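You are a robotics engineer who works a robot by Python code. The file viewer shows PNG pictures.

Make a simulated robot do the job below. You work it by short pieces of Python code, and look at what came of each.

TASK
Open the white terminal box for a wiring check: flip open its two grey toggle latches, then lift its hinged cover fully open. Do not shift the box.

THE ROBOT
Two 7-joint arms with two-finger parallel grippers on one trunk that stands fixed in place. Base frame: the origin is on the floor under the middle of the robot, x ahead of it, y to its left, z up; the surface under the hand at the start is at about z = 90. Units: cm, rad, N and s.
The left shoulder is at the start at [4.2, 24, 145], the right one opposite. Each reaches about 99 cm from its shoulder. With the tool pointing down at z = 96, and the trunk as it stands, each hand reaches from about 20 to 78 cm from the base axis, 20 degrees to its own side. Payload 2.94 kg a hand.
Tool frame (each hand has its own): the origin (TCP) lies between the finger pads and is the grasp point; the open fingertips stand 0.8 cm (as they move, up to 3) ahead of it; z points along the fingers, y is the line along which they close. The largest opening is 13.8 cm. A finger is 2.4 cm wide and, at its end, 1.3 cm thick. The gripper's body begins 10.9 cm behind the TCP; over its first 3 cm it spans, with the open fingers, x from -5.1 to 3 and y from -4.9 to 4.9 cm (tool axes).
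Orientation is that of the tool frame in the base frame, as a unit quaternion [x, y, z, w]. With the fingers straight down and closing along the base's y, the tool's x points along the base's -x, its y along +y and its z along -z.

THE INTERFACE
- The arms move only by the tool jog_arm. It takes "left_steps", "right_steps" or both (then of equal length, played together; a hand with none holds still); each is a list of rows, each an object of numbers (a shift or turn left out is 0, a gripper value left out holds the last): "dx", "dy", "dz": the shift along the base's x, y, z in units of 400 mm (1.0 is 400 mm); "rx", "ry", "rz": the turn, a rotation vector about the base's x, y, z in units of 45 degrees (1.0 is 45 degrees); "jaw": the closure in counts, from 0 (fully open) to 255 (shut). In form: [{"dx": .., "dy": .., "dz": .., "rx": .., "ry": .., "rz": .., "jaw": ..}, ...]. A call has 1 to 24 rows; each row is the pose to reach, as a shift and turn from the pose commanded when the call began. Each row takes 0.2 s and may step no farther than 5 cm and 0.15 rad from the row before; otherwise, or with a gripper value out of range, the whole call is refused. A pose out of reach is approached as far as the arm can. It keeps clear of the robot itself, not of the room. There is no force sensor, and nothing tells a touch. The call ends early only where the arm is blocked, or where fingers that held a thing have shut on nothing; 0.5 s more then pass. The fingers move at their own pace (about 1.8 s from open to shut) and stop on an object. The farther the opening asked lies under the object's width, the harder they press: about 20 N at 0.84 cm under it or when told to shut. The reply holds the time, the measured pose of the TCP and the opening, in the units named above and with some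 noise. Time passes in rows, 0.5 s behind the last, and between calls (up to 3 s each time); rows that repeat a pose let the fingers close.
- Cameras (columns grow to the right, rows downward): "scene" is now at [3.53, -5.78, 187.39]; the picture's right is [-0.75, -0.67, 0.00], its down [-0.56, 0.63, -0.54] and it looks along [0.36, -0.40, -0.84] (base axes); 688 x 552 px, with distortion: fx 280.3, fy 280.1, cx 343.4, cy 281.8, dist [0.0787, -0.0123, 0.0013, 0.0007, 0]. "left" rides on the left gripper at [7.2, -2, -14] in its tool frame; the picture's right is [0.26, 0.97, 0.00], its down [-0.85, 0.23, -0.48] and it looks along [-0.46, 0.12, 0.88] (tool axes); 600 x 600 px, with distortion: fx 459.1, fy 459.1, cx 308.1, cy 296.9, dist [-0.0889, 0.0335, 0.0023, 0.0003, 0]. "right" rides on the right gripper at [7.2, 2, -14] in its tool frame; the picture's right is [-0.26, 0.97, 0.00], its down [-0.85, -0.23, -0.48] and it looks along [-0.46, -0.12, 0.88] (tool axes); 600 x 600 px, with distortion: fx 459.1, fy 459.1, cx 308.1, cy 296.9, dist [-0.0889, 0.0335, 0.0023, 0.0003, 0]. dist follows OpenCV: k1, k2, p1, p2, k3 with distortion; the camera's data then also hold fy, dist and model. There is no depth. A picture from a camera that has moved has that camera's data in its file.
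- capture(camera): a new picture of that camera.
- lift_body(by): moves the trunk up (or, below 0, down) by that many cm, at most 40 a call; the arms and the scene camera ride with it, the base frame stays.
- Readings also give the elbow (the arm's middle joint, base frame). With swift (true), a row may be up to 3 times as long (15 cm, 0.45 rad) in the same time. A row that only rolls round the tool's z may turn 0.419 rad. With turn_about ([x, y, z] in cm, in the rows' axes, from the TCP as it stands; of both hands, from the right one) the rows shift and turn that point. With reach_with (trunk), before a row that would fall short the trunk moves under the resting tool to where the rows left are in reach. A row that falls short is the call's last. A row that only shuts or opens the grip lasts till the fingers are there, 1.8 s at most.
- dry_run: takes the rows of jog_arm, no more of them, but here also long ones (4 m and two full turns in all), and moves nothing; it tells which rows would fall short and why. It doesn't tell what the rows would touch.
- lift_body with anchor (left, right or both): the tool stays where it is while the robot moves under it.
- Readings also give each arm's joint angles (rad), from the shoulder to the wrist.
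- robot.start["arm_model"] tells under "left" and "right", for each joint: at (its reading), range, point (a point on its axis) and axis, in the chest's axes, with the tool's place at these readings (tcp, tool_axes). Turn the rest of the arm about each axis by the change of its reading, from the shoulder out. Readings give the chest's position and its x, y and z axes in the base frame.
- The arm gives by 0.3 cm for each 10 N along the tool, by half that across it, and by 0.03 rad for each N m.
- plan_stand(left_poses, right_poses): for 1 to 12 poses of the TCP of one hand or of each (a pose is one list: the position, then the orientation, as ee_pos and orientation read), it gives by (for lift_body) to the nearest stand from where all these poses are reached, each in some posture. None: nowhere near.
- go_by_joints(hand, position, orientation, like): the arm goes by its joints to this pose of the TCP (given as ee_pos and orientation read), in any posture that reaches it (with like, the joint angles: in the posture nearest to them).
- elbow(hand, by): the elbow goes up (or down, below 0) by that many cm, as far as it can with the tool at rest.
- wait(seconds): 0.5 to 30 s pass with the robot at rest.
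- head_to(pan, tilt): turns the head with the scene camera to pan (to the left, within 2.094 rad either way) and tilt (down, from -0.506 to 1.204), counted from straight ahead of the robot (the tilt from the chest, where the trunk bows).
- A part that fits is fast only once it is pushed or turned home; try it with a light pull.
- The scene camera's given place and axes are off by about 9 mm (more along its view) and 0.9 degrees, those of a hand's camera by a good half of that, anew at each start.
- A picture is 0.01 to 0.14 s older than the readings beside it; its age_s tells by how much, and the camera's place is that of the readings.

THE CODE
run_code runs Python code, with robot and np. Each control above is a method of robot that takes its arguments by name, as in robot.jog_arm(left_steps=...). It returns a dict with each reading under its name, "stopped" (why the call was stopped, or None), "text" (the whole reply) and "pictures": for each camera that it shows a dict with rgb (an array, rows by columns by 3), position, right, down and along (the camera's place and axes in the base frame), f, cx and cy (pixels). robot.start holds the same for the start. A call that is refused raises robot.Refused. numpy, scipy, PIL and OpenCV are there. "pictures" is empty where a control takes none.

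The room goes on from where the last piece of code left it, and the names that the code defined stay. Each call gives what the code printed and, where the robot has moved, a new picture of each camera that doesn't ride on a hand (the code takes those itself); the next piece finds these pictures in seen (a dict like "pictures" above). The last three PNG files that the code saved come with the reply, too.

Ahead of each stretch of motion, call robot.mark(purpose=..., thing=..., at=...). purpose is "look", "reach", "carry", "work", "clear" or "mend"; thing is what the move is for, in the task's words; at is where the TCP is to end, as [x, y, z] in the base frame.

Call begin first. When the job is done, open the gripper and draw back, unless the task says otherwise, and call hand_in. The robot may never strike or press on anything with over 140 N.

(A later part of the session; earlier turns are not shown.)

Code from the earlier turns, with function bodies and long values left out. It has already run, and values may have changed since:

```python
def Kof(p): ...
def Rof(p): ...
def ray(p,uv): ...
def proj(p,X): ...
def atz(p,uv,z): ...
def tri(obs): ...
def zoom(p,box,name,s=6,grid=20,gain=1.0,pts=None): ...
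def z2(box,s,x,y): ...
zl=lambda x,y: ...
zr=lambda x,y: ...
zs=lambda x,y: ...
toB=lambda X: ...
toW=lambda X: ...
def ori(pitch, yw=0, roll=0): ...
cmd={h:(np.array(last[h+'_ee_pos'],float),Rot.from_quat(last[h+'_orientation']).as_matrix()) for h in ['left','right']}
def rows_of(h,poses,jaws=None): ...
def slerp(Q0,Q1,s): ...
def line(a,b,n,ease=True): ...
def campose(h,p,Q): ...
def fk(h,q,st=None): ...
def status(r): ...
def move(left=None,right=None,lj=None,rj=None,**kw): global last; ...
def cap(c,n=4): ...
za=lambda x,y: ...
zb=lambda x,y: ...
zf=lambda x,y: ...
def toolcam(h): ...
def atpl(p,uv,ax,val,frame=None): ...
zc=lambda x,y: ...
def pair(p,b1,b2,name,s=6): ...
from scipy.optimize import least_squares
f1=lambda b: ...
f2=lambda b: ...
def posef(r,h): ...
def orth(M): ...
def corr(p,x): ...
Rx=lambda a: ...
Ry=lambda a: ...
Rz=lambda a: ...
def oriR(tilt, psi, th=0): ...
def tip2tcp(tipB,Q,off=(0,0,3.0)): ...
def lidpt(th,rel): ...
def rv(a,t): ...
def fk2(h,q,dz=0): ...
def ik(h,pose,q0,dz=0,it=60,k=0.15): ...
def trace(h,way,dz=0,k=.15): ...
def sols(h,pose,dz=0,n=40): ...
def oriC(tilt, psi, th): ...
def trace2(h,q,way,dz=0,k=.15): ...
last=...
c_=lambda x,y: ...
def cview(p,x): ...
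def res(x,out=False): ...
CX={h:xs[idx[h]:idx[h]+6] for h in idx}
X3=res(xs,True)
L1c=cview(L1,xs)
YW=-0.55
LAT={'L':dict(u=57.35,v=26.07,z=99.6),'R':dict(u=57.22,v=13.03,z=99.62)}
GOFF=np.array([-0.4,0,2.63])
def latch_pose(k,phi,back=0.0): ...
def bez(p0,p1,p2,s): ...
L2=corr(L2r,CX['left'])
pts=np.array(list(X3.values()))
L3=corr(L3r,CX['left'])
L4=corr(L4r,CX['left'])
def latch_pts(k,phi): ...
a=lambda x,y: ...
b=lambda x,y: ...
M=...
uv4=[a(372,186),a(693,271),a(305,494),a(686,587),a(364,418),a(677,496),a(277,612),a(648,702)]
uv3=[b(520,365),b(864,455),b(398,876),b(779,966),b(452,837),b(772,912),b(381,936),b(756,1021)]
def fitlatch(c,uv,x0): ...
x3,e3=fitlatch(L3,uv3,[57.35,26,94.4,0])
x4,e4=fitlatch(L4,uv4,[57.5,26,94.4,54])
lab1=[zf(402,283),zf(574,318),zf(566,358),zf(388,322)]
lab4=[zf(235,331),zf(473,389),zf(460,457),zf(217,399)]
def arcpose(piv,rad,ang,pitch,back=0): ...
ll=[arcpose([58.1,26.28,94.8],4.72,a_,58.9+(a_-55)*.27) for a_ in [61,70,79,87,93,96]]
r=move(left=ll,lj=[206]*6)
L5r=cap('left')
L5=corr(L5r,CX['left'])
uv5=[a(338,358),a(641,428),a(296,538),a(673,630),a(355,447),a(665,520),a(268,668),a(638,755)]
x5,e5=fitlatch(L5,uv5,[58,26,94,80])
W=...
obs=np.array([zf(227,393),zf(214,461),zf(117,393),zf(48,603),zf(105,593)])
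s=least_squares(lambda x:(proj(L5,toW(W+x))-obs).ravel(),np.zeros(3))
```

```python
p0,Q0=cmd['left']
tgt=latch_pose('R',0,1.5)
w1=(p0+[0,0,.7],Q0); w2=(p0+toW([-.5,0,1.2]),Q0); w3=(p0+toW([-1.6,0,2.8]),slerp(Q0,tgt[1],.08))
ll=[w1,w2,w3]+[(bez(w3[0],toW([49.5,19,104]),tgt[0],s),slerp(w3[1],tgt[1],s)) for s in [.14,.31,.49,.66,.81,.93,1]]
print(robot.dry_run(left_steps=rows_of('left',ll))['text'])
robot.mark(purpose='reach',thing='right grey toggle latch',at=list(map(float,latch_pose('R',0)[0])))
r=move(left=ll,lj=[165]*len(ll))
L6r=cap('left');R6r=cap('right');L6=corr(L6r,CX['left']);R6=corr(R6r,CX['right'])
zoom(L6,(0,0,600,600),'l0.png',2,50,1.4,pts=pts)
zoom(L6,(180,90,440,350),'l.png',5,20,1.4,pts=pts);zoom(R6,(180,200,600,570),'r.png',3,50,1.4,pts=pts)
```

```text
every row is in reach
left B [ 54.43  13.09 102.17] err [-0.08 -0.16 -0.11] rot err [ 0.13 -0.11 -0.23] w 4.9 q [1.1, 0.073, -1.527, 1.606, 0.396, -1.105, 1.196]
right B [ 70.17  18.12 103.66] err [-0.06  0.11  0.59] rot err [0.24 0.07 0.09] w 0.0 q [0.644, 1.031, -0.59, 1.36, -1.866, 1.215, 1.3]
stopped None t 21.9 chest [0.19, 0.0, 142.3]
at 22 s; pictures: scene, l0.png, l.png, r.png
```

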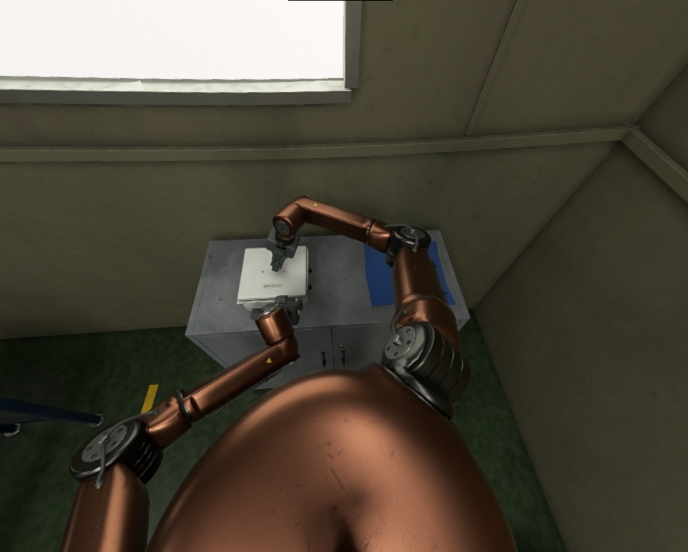

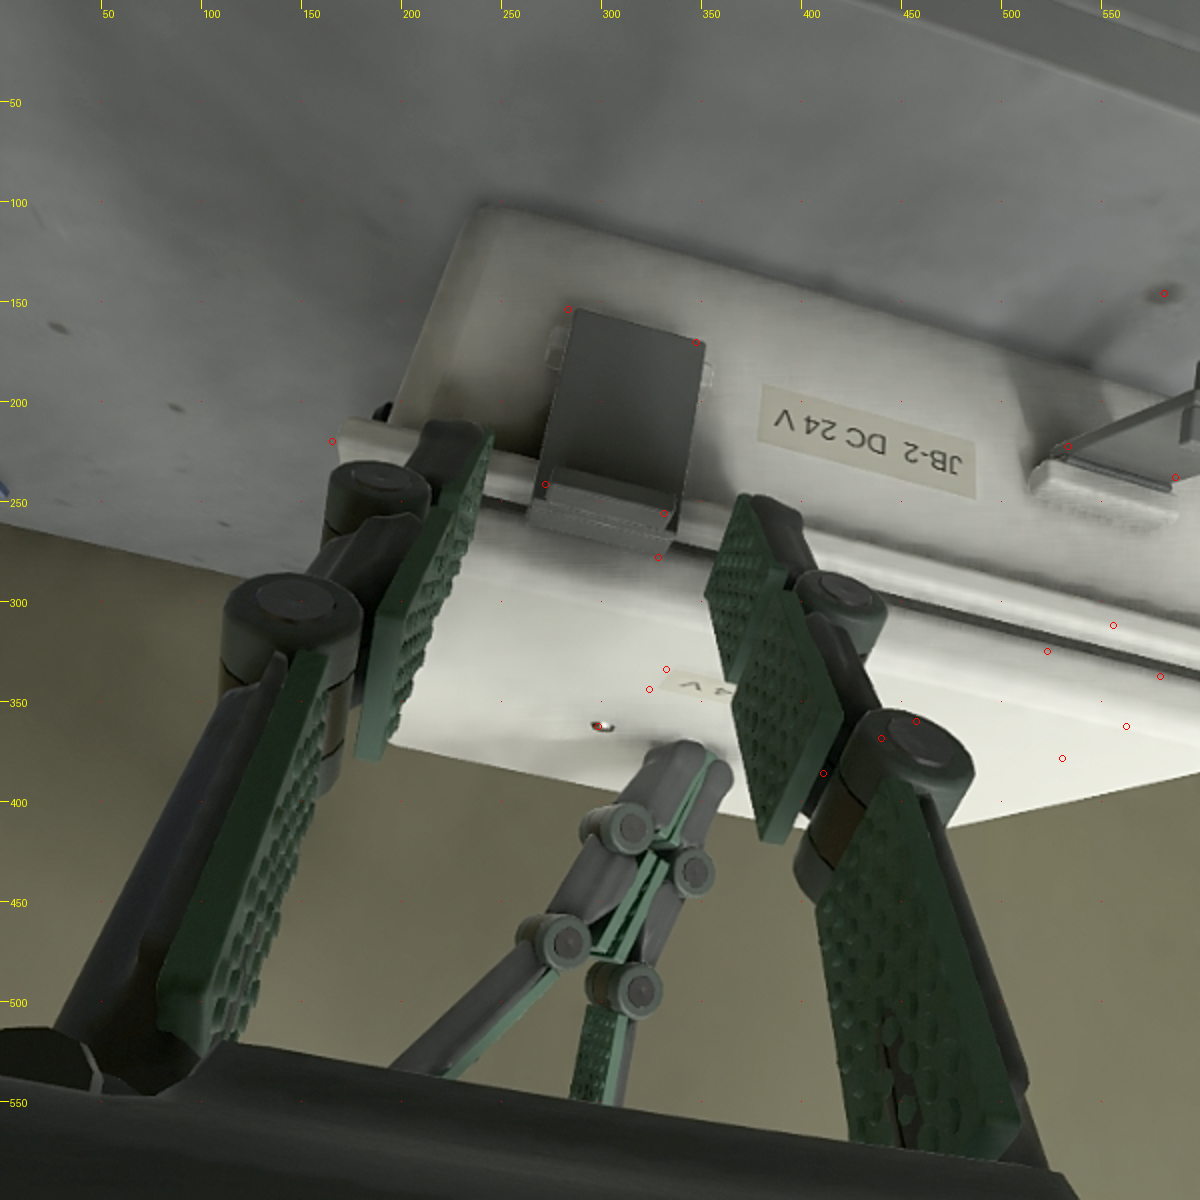

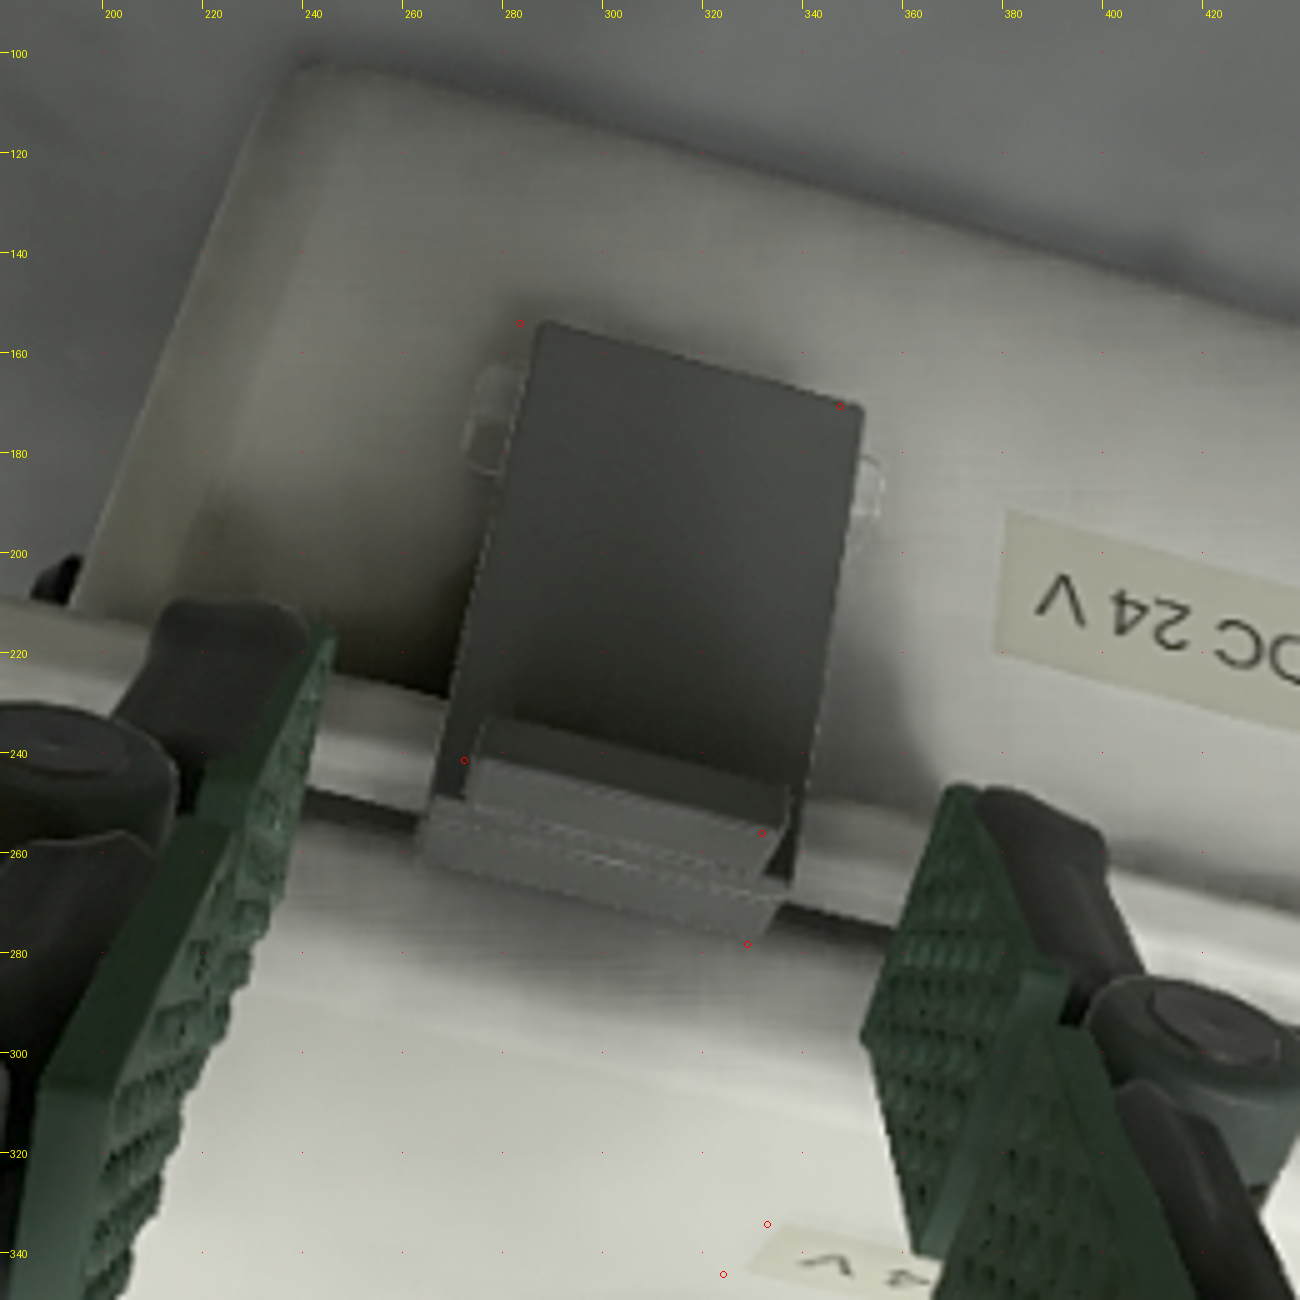

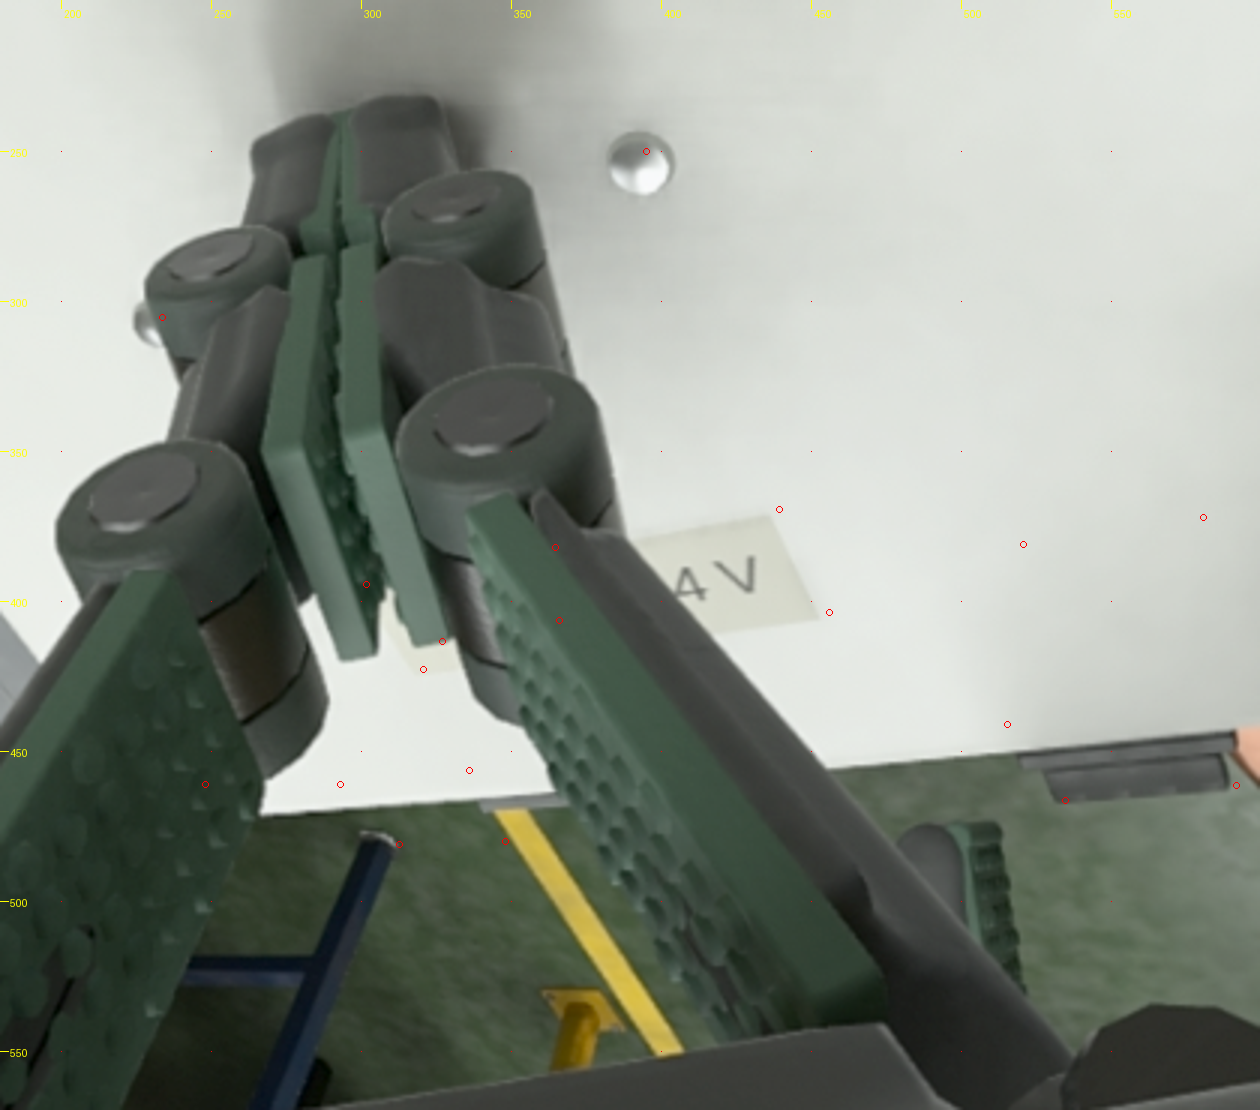

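```python
LAT['R']['v']=13.28
g=latch_pose('R',0)
r=move(left=line(cmd['left'],g,3)+[g],lj=[165,165,175,213])
if 2.9<r['left_grip_width']<3.4:
    angs=[12,18,26,35,45,55,65,74,80,84]
    ll=[arcpose([58.1,13.28-.12*min(1,(a_-8)/50),94.82],4.59+.05*(a_-8)/76,a_,40+(a_-8)*.3) for a_ in angs]
    robot.mark(purpose='work',thing='right grey toggle latch',at=list(map(float,ll[-1][0])))
    r=move(left=ll,lj=[213]*6+[206]*4)
L7r=cap('left');L7=corr(L7r,CX['left'])
zoom(L7,(0,0,600,600),'l.png',2,50,1.4,pts=pts)
zoom(L7,(200,160,420,380),'l2.png',5,20,1.4)
```

```text
left B [ 55.46  13.2  101.14] err [-0.01 -0.1   0.01] rot err [ 0.13 -0.11 -0.23] w 3.18 q [1.093, 0.051, -1.532, 1.545, 0.393, -1.068, 1.183]
right B [ 70.17  18.12 103.66] err [-0.06  0.11  0.59] rot err [0.24 0.07 0.09] w 0.0 q [0.644, 1.031, -0.59, 1.36, -1.866, 1.215, 1.3]
stopped None t 23.5 chest [0.18, 0.02, 142.3]
left B [51.09 13.25 96.48] err [0.13 0.02 0.33] rot err [-0.11 -0.26  0.03] w 3.18 q [0.74, 0.15, -1.62, 1.492, -0.469, -0.827, 1.525]
right B [ 70.21  18.1  103.66] err [-0.03  0.09  0.59] rot err [ 0.16 -0.05 -0.03] w 0.0 q [0.644, 1.033, -0.59, 1.361, -1.864, 1.216, 1.3]
stopped None t 26.1 chest [0.14, -0.0, 142.0]
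at 26 s; pictures: scene, l.png, l2.png
```

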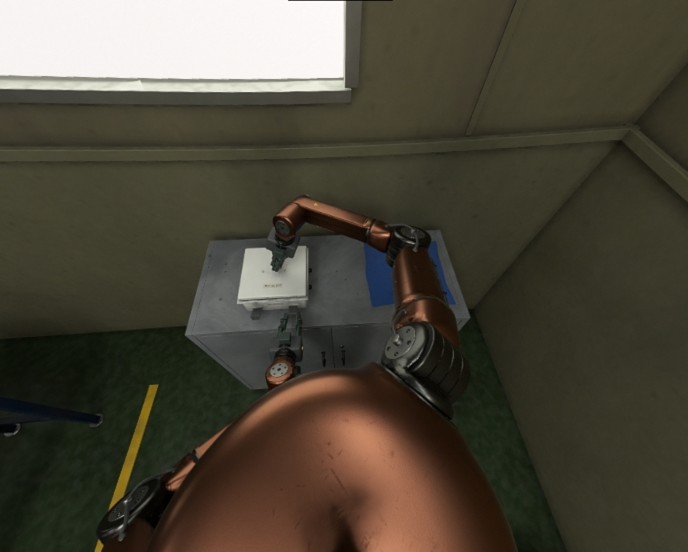

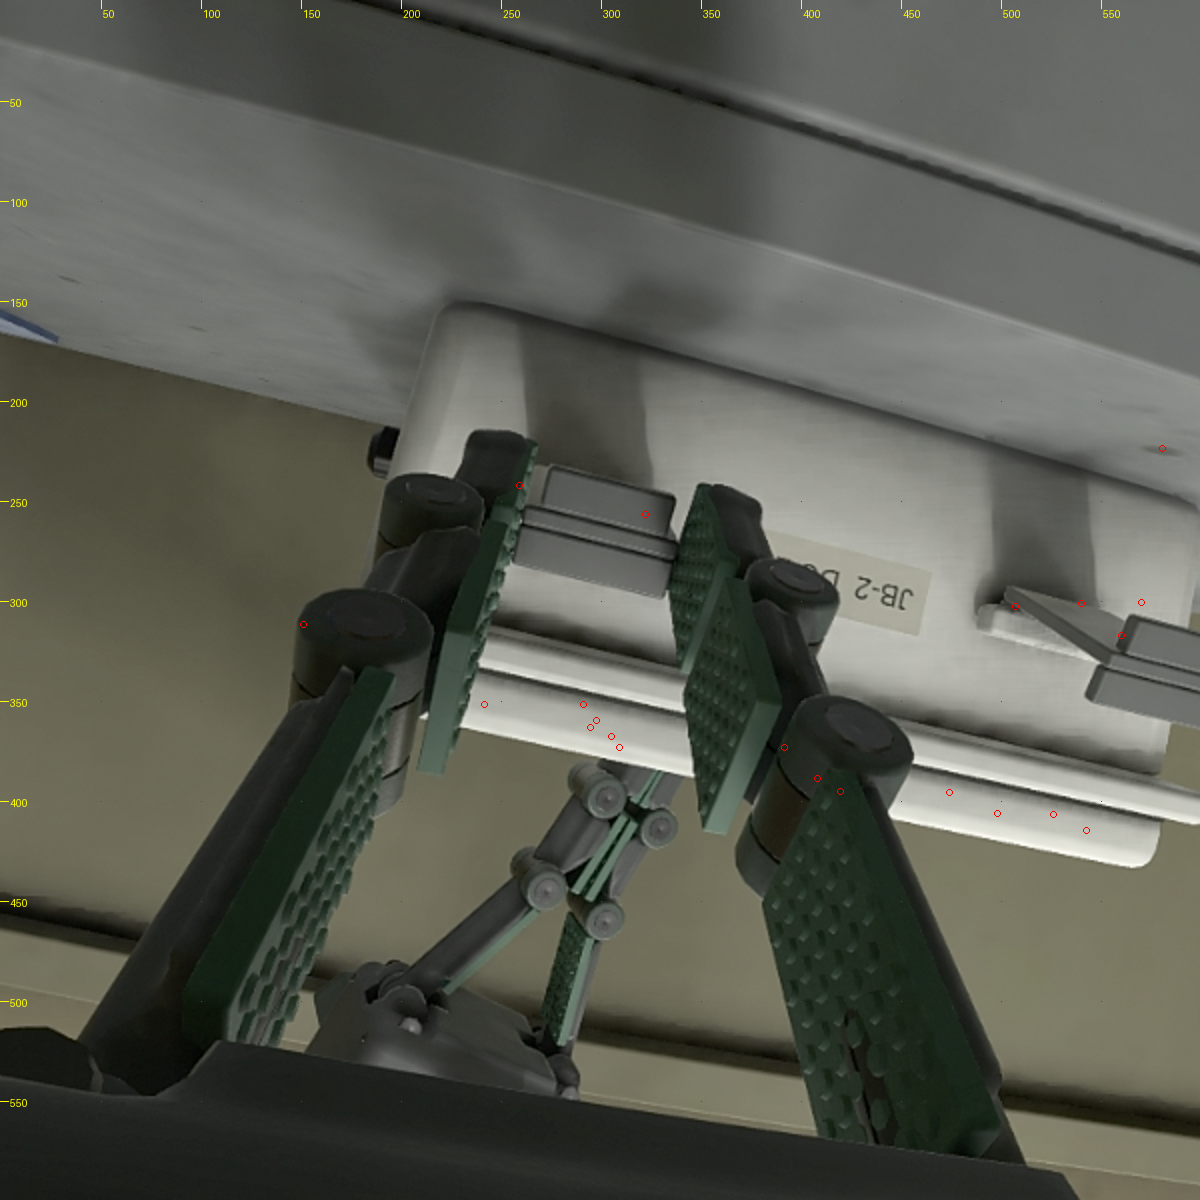

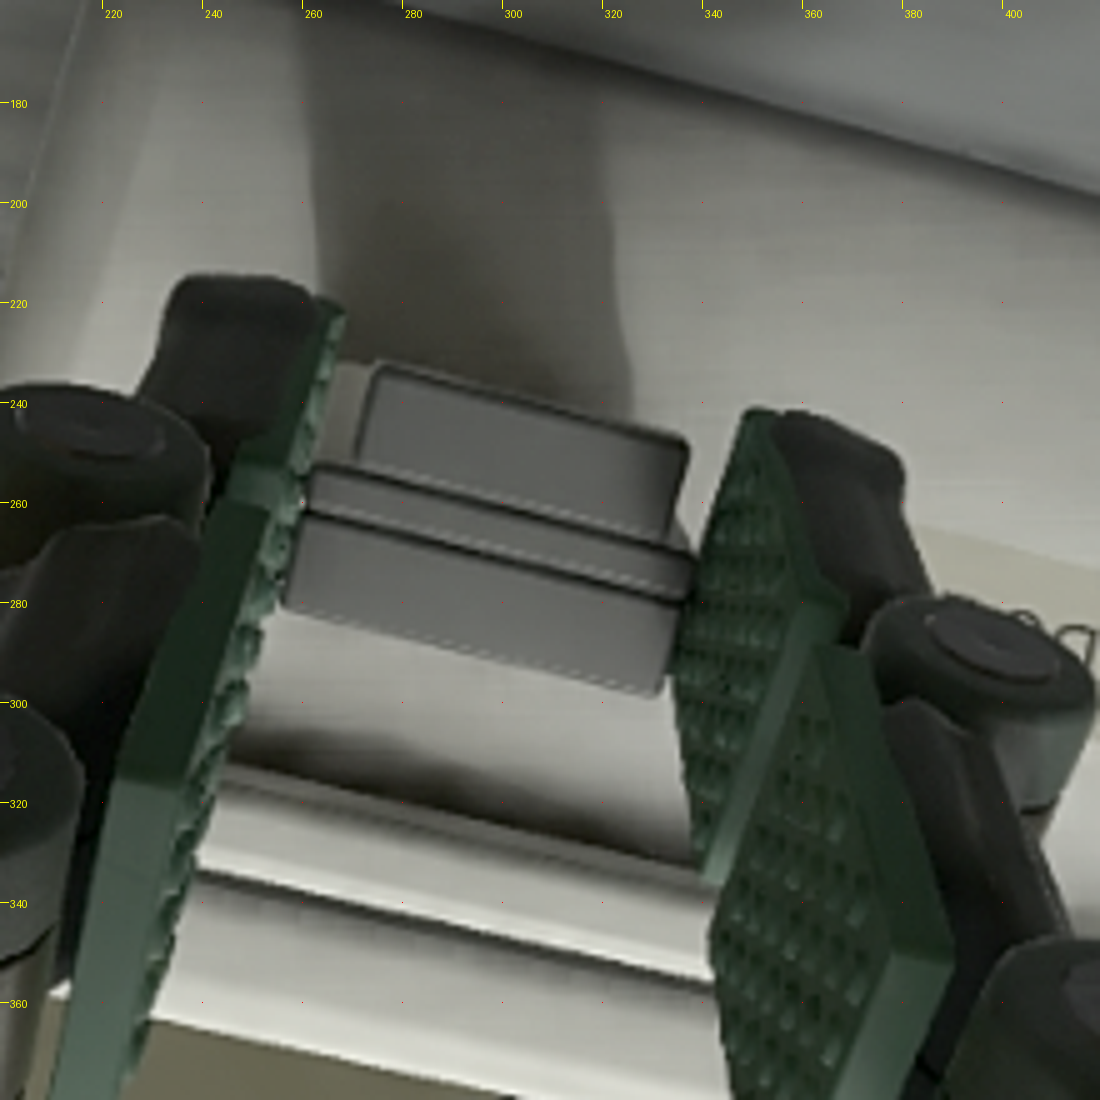

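```python
uv7=[a(314,459),a(695,556),a(380,360),a(690,440),a(281,606),a(658,698)]
for nm,uv,piv,sel in [('R',uv7,[58.1,13.13,94.82],[2,3,4,5,6,7]),('L',[zf(1008,585),zf(1112,650),zf(1130,615),zf(1086,697)],[58.2,26.2,94.8],[0,2,4,6])]:
    s=least_squares(lambda x:(proj(L7,toW(np.array(piv)+[x[1],x[2],0]+(M[sel]+[-.85,0,-.4])@(Rz(YW)@Ry(-x[0])).T))-np.array(uv)).ravel(),[70,0,0]);print(nm,s.x,np.abs(s.fun).max())
def bez3(P_,s): return (1-s)**3*P_[0]+3*s*(1-s)**2*P_[1]+3*s*s*(1-s)*P_[2]+s**3*P_[3]
H=np.array([82.0,7.0,98.5])
def lidpt(th,rel): return H+Rz(YW)@Ry(th)@np.array(rel,float)
JW=160; HW=13.8*(1-JW/255)/2
def cage(th,inn=0.,drop=0.,tilt=None,psi=None,vin=3.0):
    tilt=86 if tilt is None else tilt; psi=8 if psi is None else psi
    Q=oriC(tilt,psi,th)
    return tip2tcp(lidpt(th,[-23.45+inn,vin,-.4-drop]),Q,(1.2,HW,2.95))   # lower pad's tip corner on the hinge side
g0=cage(0,0,.5); pre2=(g0[0]-g0[1][:,2]*4.2,g0[1])
print(toB(g0[0]),toB(g0[1].T))
p0,Q0=cmd['right']
N=15; ss=[0.5*s+0.5*(3*s*s-2*s**3) for s in np.arange(1,N+1)/N]
rr=[(bez3([p0,p0+toW([0,-1,9]),pre2[0]+toW([1,-2.5,9]),pre2[0]],s),slerp(Q0,pre2[1],max(0,(s-.04)/.96))) for s in ss]
for p,Q in rr: print(toB(p+Q@[1.2,HW+1.3,3]),toB(p+Q@[1.2,HW,3]),toB(p+Q@[1.2,-HW,3]))
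lp,lQ=cmd['left']; rest=(toW([42,21,104]),ori(60,-8))
ll=[(lp+[0,0,.3],lQ),(lp+toW([-.5,0,.7]),lQ)]+[(bez(lp+toW([-.5,0,.7]),lp+toW([-6,0,4]),rest[0],s),slerp(lQ,rest[1],s)) for s in [.1,.22,.36,.5,.64,.77,.88,.96,1]]
ll+=[rest]*(N-len(ll))
sw=[g0]+[cage(th,2 if th>30 else 0,0,86-20*min(1,th/90),8+6*min(1,th/90)) for th in range(15,121,15)]
print(robot.dry_run(left_steps=rows_of('left',ll+[rest]*len(sw)),right_steps=rows_of('right',rr+sw))['text'])
```

```text
R [76.2   0.06  0.08] 1.1441352073914572
L [76.47  0.52  0.19] 2.920137163408299
[ 57.01   7.66 100.37] [[ 0.99 -0.14  0.  ]
 [-0.01 -0.07 -1.  ]
 [ 0.14  0.99 -0.07]]
[70.66 14.99 99.94] [ 70.97  16.17 100.39] [ 72.23  20.83 102.15]
[ 70.49  14.81 100.95] [ 70.79  15.97 101.47] [ 71.99  20.52 103.52]
[ 70.06  14.37 101.94] [ 70.35  15.49 102.54] [ 71.49  19.9  104.93]
[ 69.34  13.63 102.8 ] [ 69.61  14.69 103.49] [ 70.67  18.9  106.25]
[ 68.32  12.58 103.44] [ 68.57  13.58 104.23] [ 69.54  17.53 107.37]
[ 67.03  11.3  103.79] [ 67.26  12.22 104.67] [ 68.13  15.87 108.19]
[ 65.56   9.88 103.81] [ 65.75  10.72 104.79] [ 66.52  14.02 108.65]
[ 64.     8.48 103.51] [ 64.17   9.21 104.56] [ 64.83  12.13 108.75]
[ 62.47   7.21 102.89] [ 62.61   7.84 104.02] [ 63.16  10.34 108.48]
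[ 61.09   6.21 102.02] [ 61.2    6.73 103.2 ] [ 61.65   8.81 107.89]
[ 59.94   5.55 100.96] [ 60.02   5.97 102.18] [ 60.36   7.62 107.04]
[59.06  5.27 99.79] [ 59.12   5.58 101.04] [ 59.37   6.84 106.02]
[58.47  5.32 98.6 ] [58.51  5.55 99.88] [ 58.68   6.45 104.94]
[58.14  5.62 97.5 ] [58.16  5.77 98.8 ] [ 58.26   6.37 103.9 ]
[57.99  6.04 96.59] [58.    6.13 97.89] [ 58.05   6.48 103.02]
every row is in reach
at 26 s; pictures: scene
```

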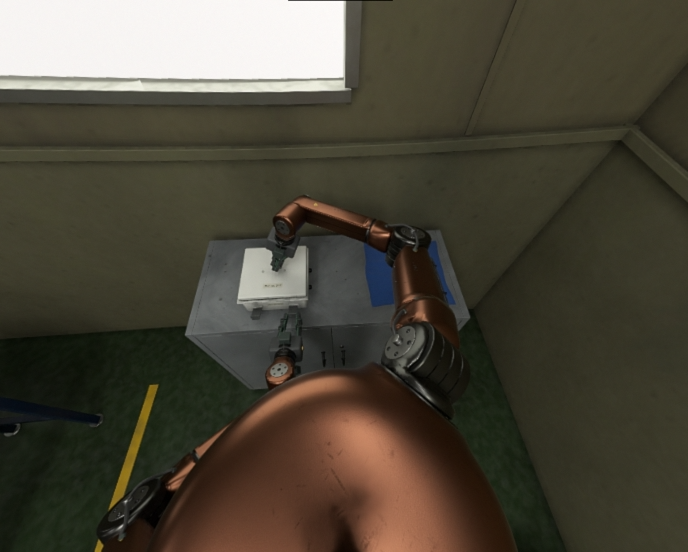

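```python
pre2=(g0[0]-g0[1][:,2]*4.7,g0[1])
rr=[cmd['right']]*2+[(bez3([p0,p0+toW([0,-1,10]),pre2[0]+toW([1,-2.5,9]),pre2[0]],s),slerp(Q0,pre2[1],max(0,(s-.04)/.96))) for s in ss]
ll=ll+[rest]*(len(rr)-len(ll))
robot.mark(purpose='reach',thing='hinged cover (left hand lets go of the latch)',at=list(map(float,g0[0])))
r=move(left=ll,right=rr,lj=[150]*3+[0]*(len(ll)-3),rj=[255]*6+[JW]*(len(rr)-6))
print(toB(r['right_elbow']))
L8r=cap('left');R8r=cap('right');L8=corr(L8r,CX['left']);R8=corr(R8r,CX['right'])
fp=np.array([g[0]+g[1]@[sx*1.2,HW,2.95] for g in (pre2,g0) for sx in (1,-1)])
zoom(L8,(0,0,600,600),'l.png',2,50,1.4,pts=np.r_[pts,fp]);zoom(R8,(0,0,600,600),'r.png',2,50,1.4,pts=np.r_[pts,fp])
zoom(R8,(230,150,430,350),'r2.png',6,20,1.5,pts=np.r_[[X3['flangeFR_top']],fp])
```

```text
left B [ 42.    20.75 104.  ] err [ 0.   -0.25  0.  ] rot err [-0.3  -0.2  -0.07] w 13.76 q [0.86, 0.557, -1.641, 1.99, -0.291, -0.81, 1.405]
right B [ 56.33   3.02 100.76] err [-0.03  0.    0.06] rot err [-0.11  0.15 -0.09] w 5.19 q [-0.386, 0.436, 0.166, 1.534, -0.909, 0.96, -0.349]
stopped None t 30.1 chest [0.22, -0.01, 142.14]
[ 21.44 -36.02 110.33]
at 30 s; pictures: scene, l.png, r.png, r2.png
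```

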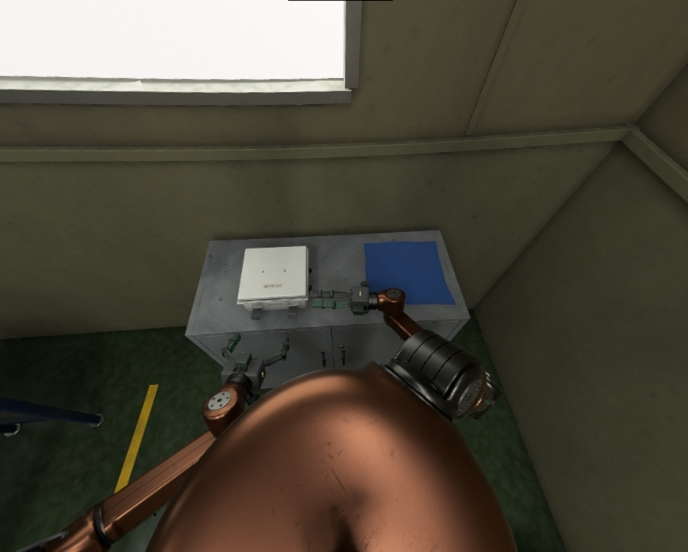

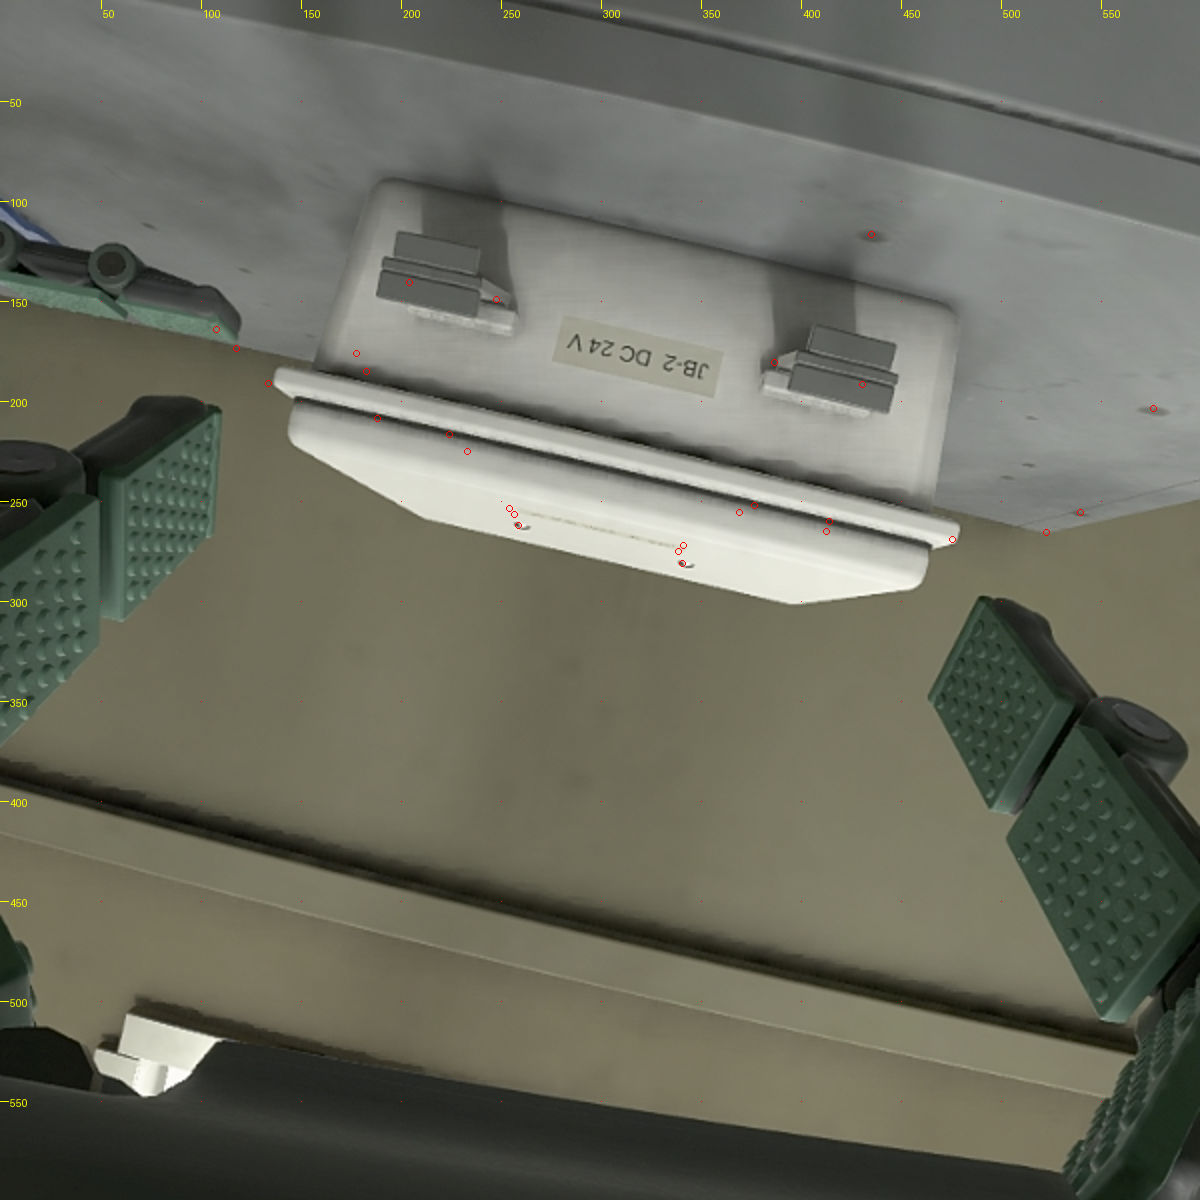

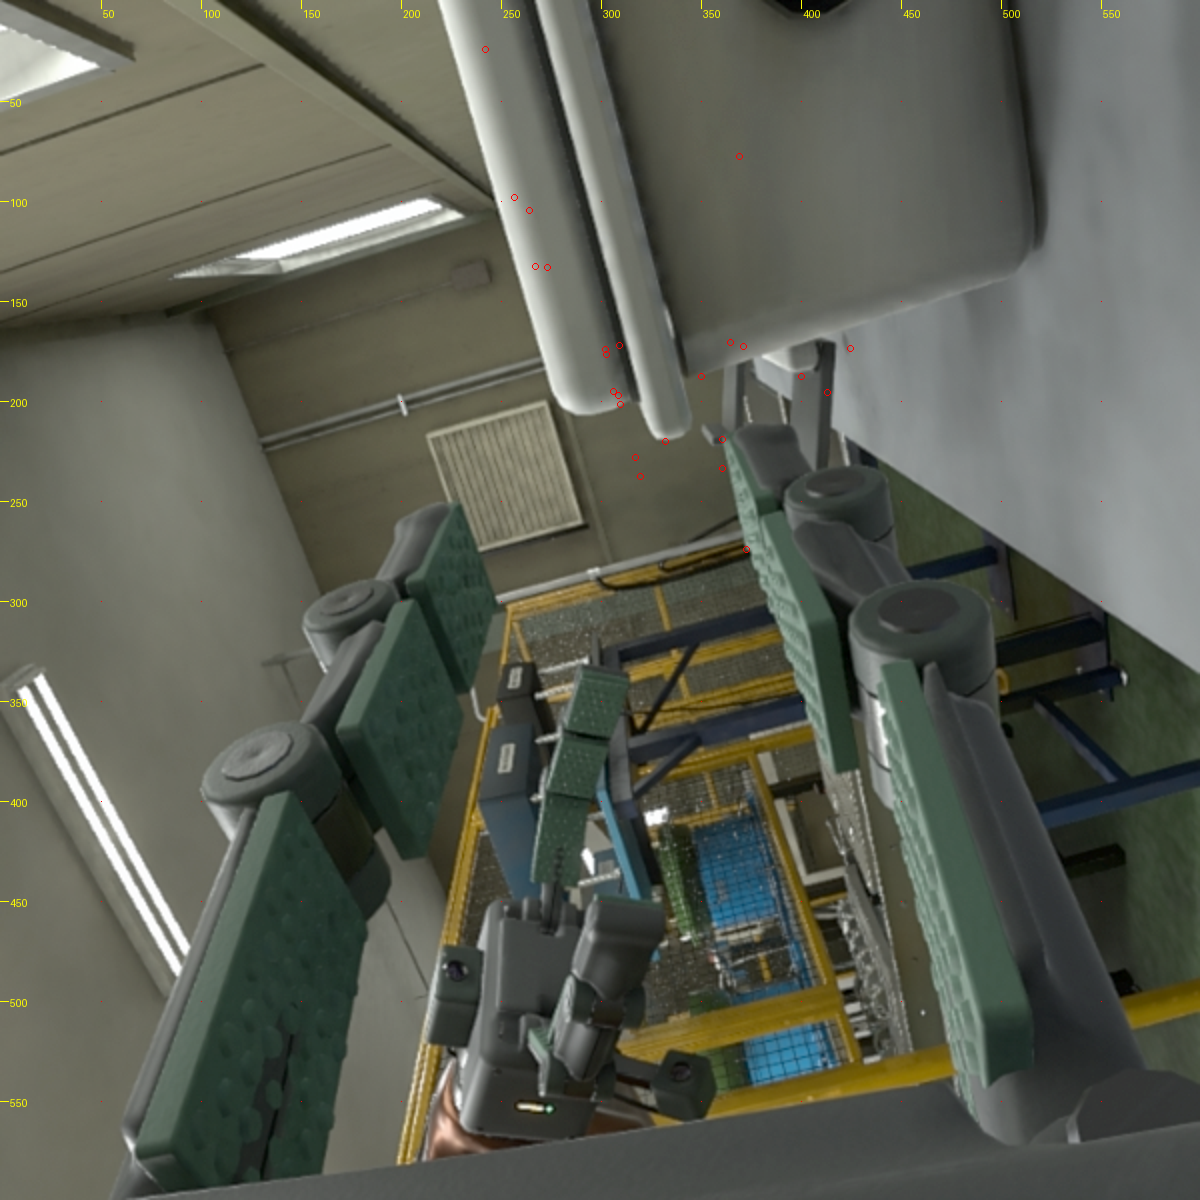

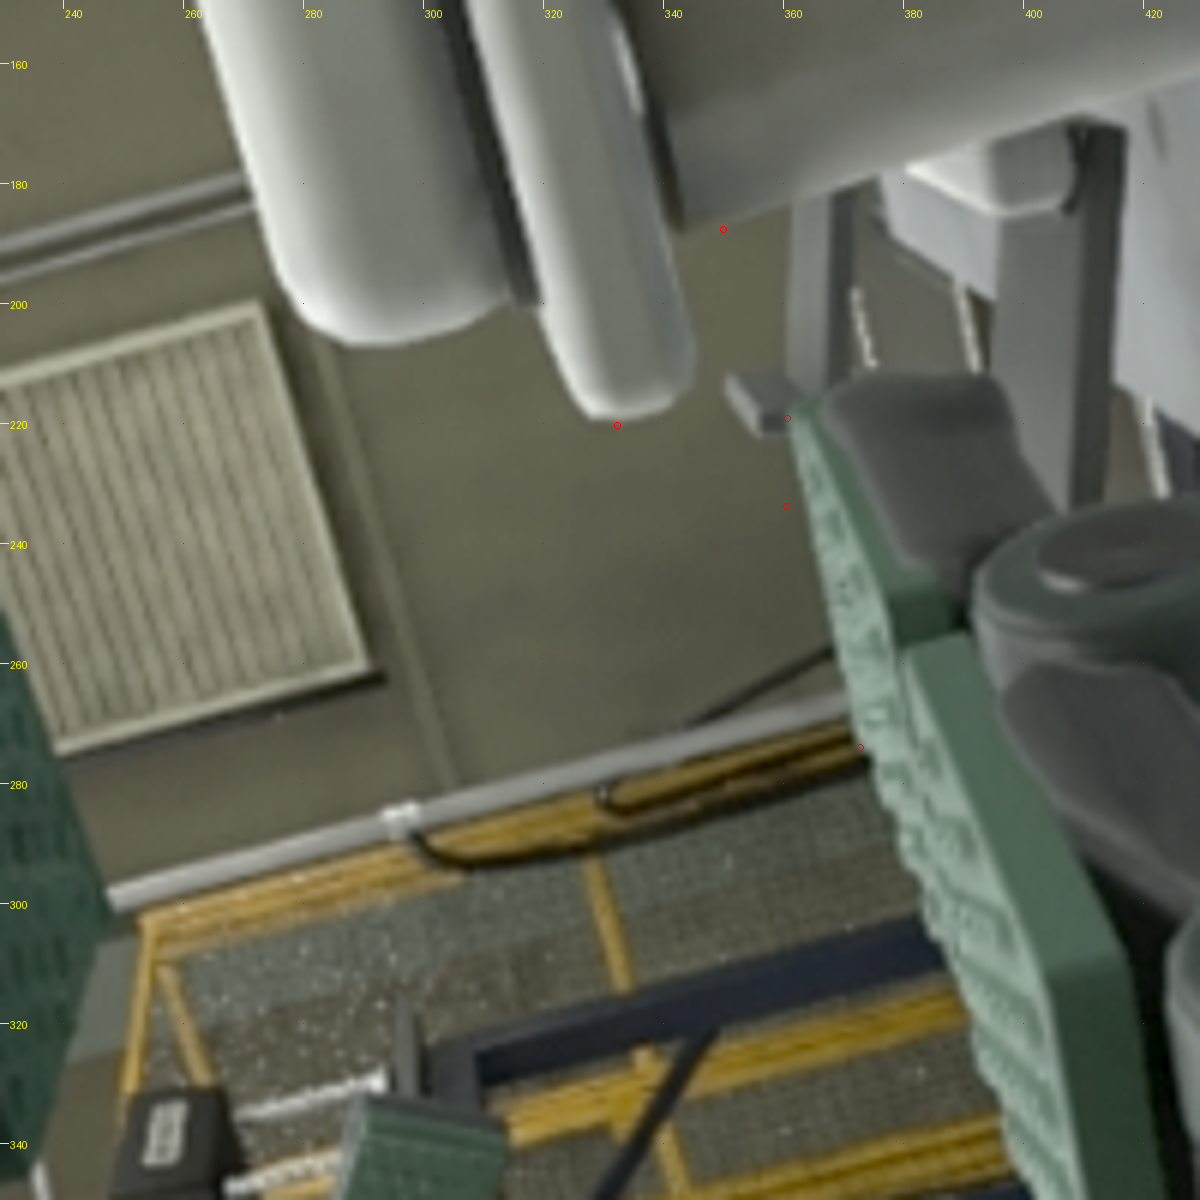

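```python
d=lambda x,y:z2((230,150),6,x,y)
print('lip front',atpl(R8,d(640,414),1,7.5,'B'),'lip bottom',atpl(R8,d(680,280),1,7.4,'B'),'lip top',atpl(R8,d(550,345),1,7.4,'B'))
print('base front',atpl(R8,d(800,196),1,8.8,'B'),atpl(R8,d(1000,137),1,8.8,'B'),'lid front',atpl(R8,d(420,338),1,8.5,'B'),'lid top',atpl(R8,d(225,100),1,8.2,'B'))
print('lug',atpl(R8,d(1030,208),1,11.3,'B'),atpl(R8,d(985,170),1,11.3,'B'))
print('lip corner',toB(tri([(R8,d(640,400)),(L8,zf(274,377))])[0]))
print('base side',atpl(L8,zf(325,335),0,60,'B'),'finger',atpl(L8,zf(240,340),0,57.9,'B'),toB(fp))
```

```text
lip front [57.85  7.5  98.73] lip bottom [58.69  7.4  98.24] lip top [58.5   7.4  99.22]
base front [58.85  8.8  97.13] [58.89  8.8  95.6 ] lid front [ 58.64   8.5  100.1 ] lid top [ 60.67   8.2  100.97]
lug [57.94 11.3  94.97] [58.34 11.3  95.27]
lip corner [57.99  7.19 98.68]
base side [60.    7.8  96.24] finger [57.9   5.63 97.59] [[57.93  5.58 97.93]
 [55.55  5.92 97.93]
 [58.58 10.22 97.6 ]
 [56.2  10.56 97.6 ]]
at 30 s; pictures: none, as the robot has not moved
```

```python
g0=cage(0,.1,.35)
r=move(right=line(cmd['right'],g0,5))
robot.mark(purpose='work',thing='hinged cover',at=list(map(float,cage(105,2,0,66,14)[0])))
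r=move(right=[cage(t,.1) for t in [.6,1.8,3]])
L9=corr(cap('left'),CX['left']);R9=corr(cap('right'),CX['right'])
zoom(L9,(100,50,500,350),'l.png',3,50,1.4,pts=pts);zoom(R9,(200,0,600,350),'r.png',3,50,1.4,pts=pts)
```

```text
left B [ 42.    20.75 104.  ] err [ 0.   -0.25  0.  ] rot err [-0.3  -0.2  -0.07] w 13.76 q [0.859, 0.557, -1.641, 1.99, -0.291, -0.81, 1.405]
right B [ 57.08   7.72 100.45] err [-0.03  0.06 -0.07] rot err [-0.24  0.28  0.09] w 5.19 q [-0.311, 0.421, 0.112, 1.518, -0.948, 0.89, -0.325]
stopped None t 31.5 chest [0.22, -0.0, 142.14]
left B [ 42.01  20.77 103.99] err [ 0.01 -0.23 -0.01] rot err [-0.3  -0.2  -0.07] w 13.76 q [0.86, 0.557, -1.641, 1.991, -0.29, -0.81, 1.405]
right B [ 57.32   7.62 102.27] err [ 0.06 -0.02  0.12] rot err [-0.02  0.1   0.2 ] w 5.24 q [-0.314, 0.438, 0.12, 1.559, -0.958, 0.88, -0.227]
stopped None t 32.7 chest [0.24, -0.01, 142.09]
at 33 s; pictures: scene, l.png, r.png
```

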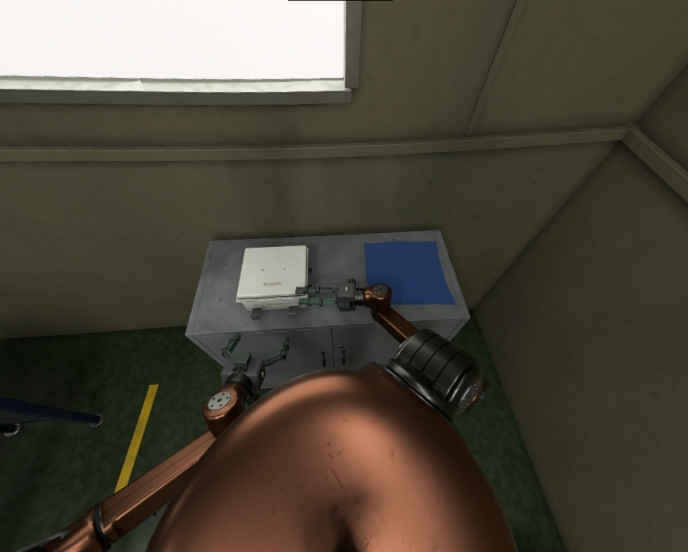

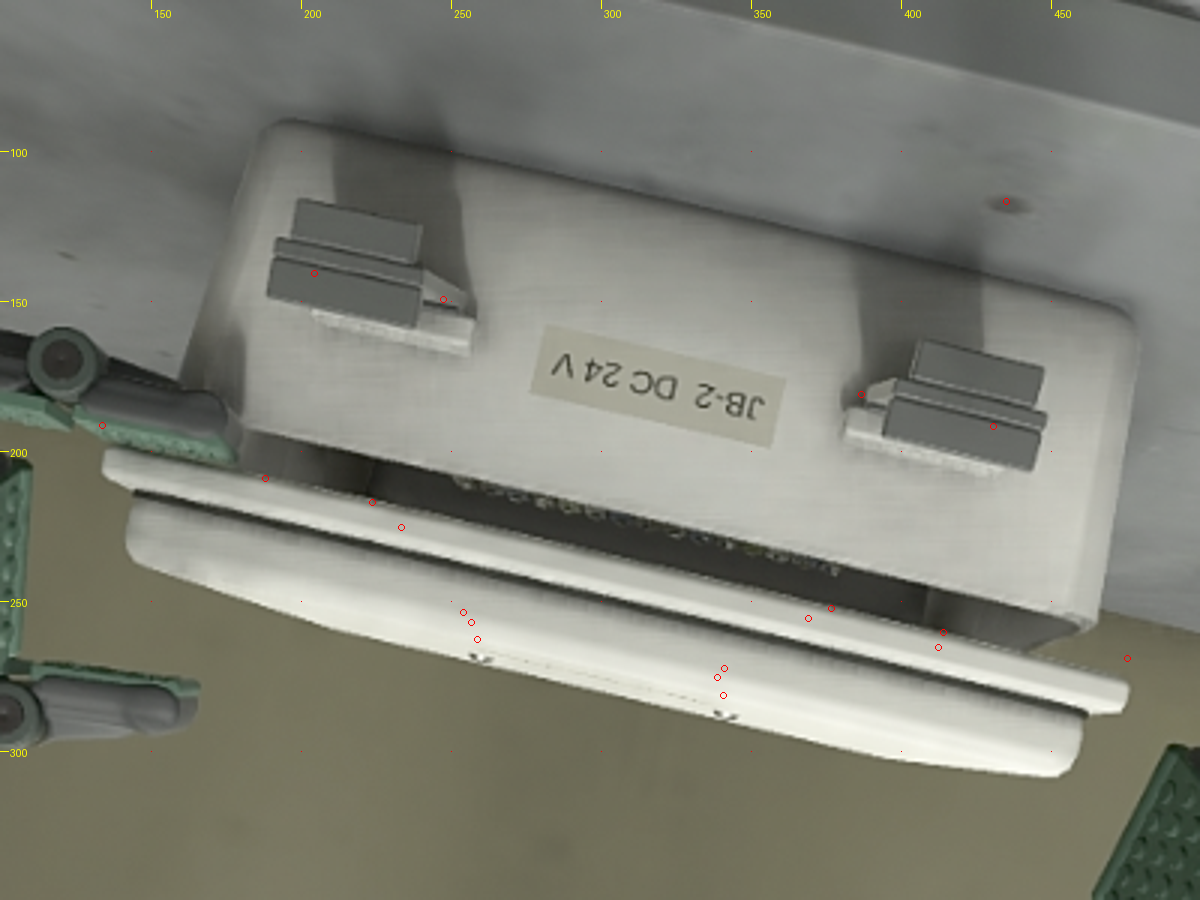

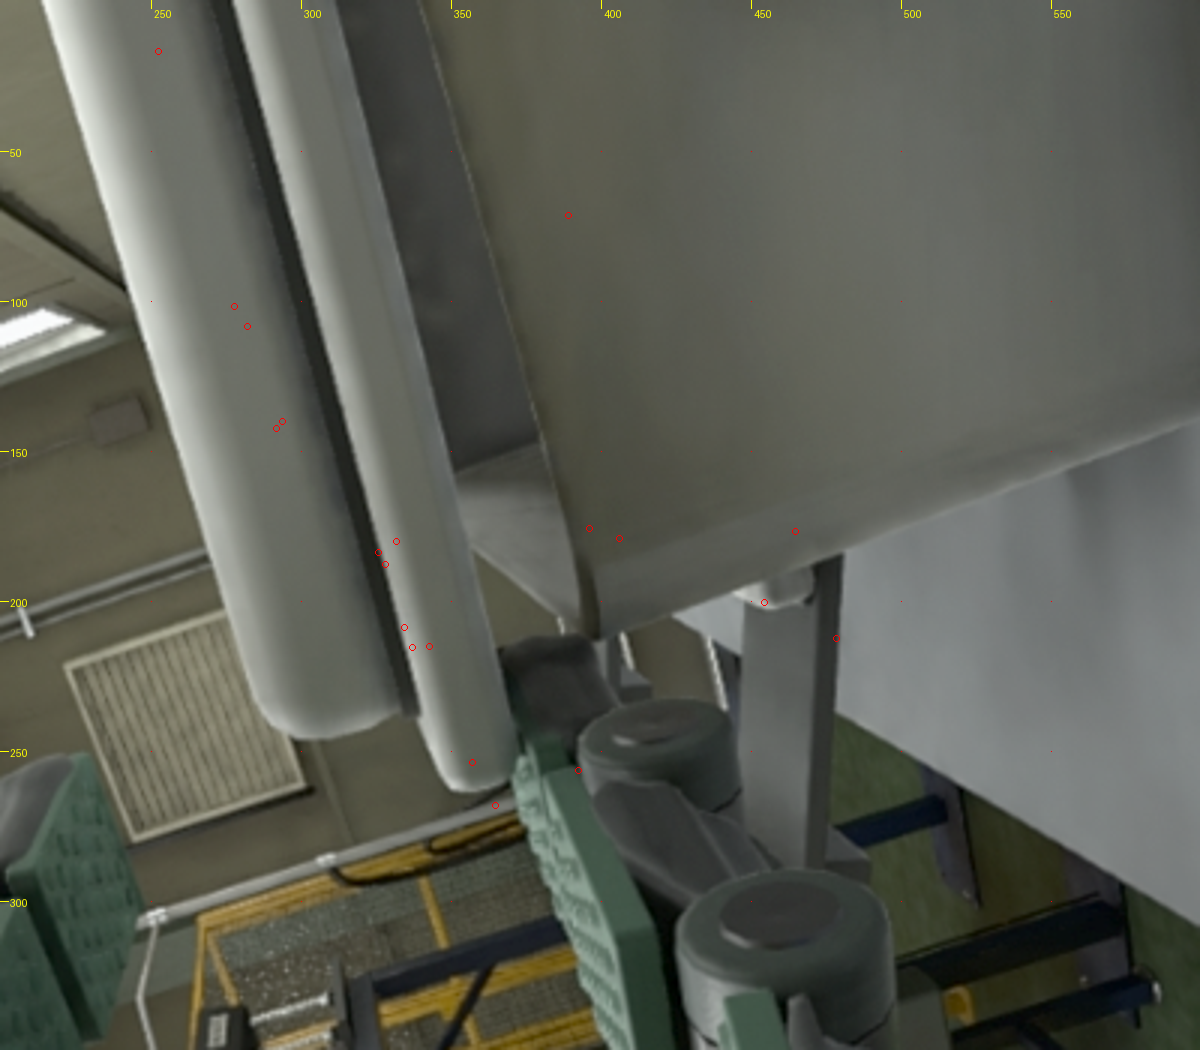

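```python
def inn_of(t): return float(np.interp(t,[3,50,62,85],[.1,.35,.8,2.2]))
def tilt_of(t): return float(np.interp(t,[3,50,95],[86,83,68]))
def psi_of(t): return float(np.interp(t,[3,50,95],[8,7,10]))
def cg(t): return cage(t,inn_of(t),0,tilt_of(t),psi_of(t))
print(robot.dry_run(right_steps=rows_of('right',[cg(t) for t in range(9,125,6)]))['text'])
r=move(right=[cg(t) for t in [6,11,17,23,29,35,40,44]])
L10=corr(cap('left'),CX['left']);R10=corr(cap('right'),CX['right'])
zoom(L10,(0,0,600,600),'l.png',2,50,1.4,pts=pts);zoom(R10,(200,0,600,350),'r.png',3,50,1.4)
```

```text
every row is in reach
left B [ 42.01  20.76 103.98] err [ 0.01 -0.24 -0.02] rot err [-0.3  -0.2  -0.07] w 13.76 q [0.86, 0.557, -1.641, 1.991, -0.291, -0.81, 1.405]
right B [ 65.86   7.39 117.26] err [ 0.17 -0.06 -0.03] rot err [-0.09  0.16  0.13] w 5.21 q [-0.239, 0.892, 0.075, 1.702, -0.749, 0.684, 0.759]
stopped None t 34.9 chest [0.22, -0.02, 142.09]
at 35 s; pictures: scene, l.png, r.png
```

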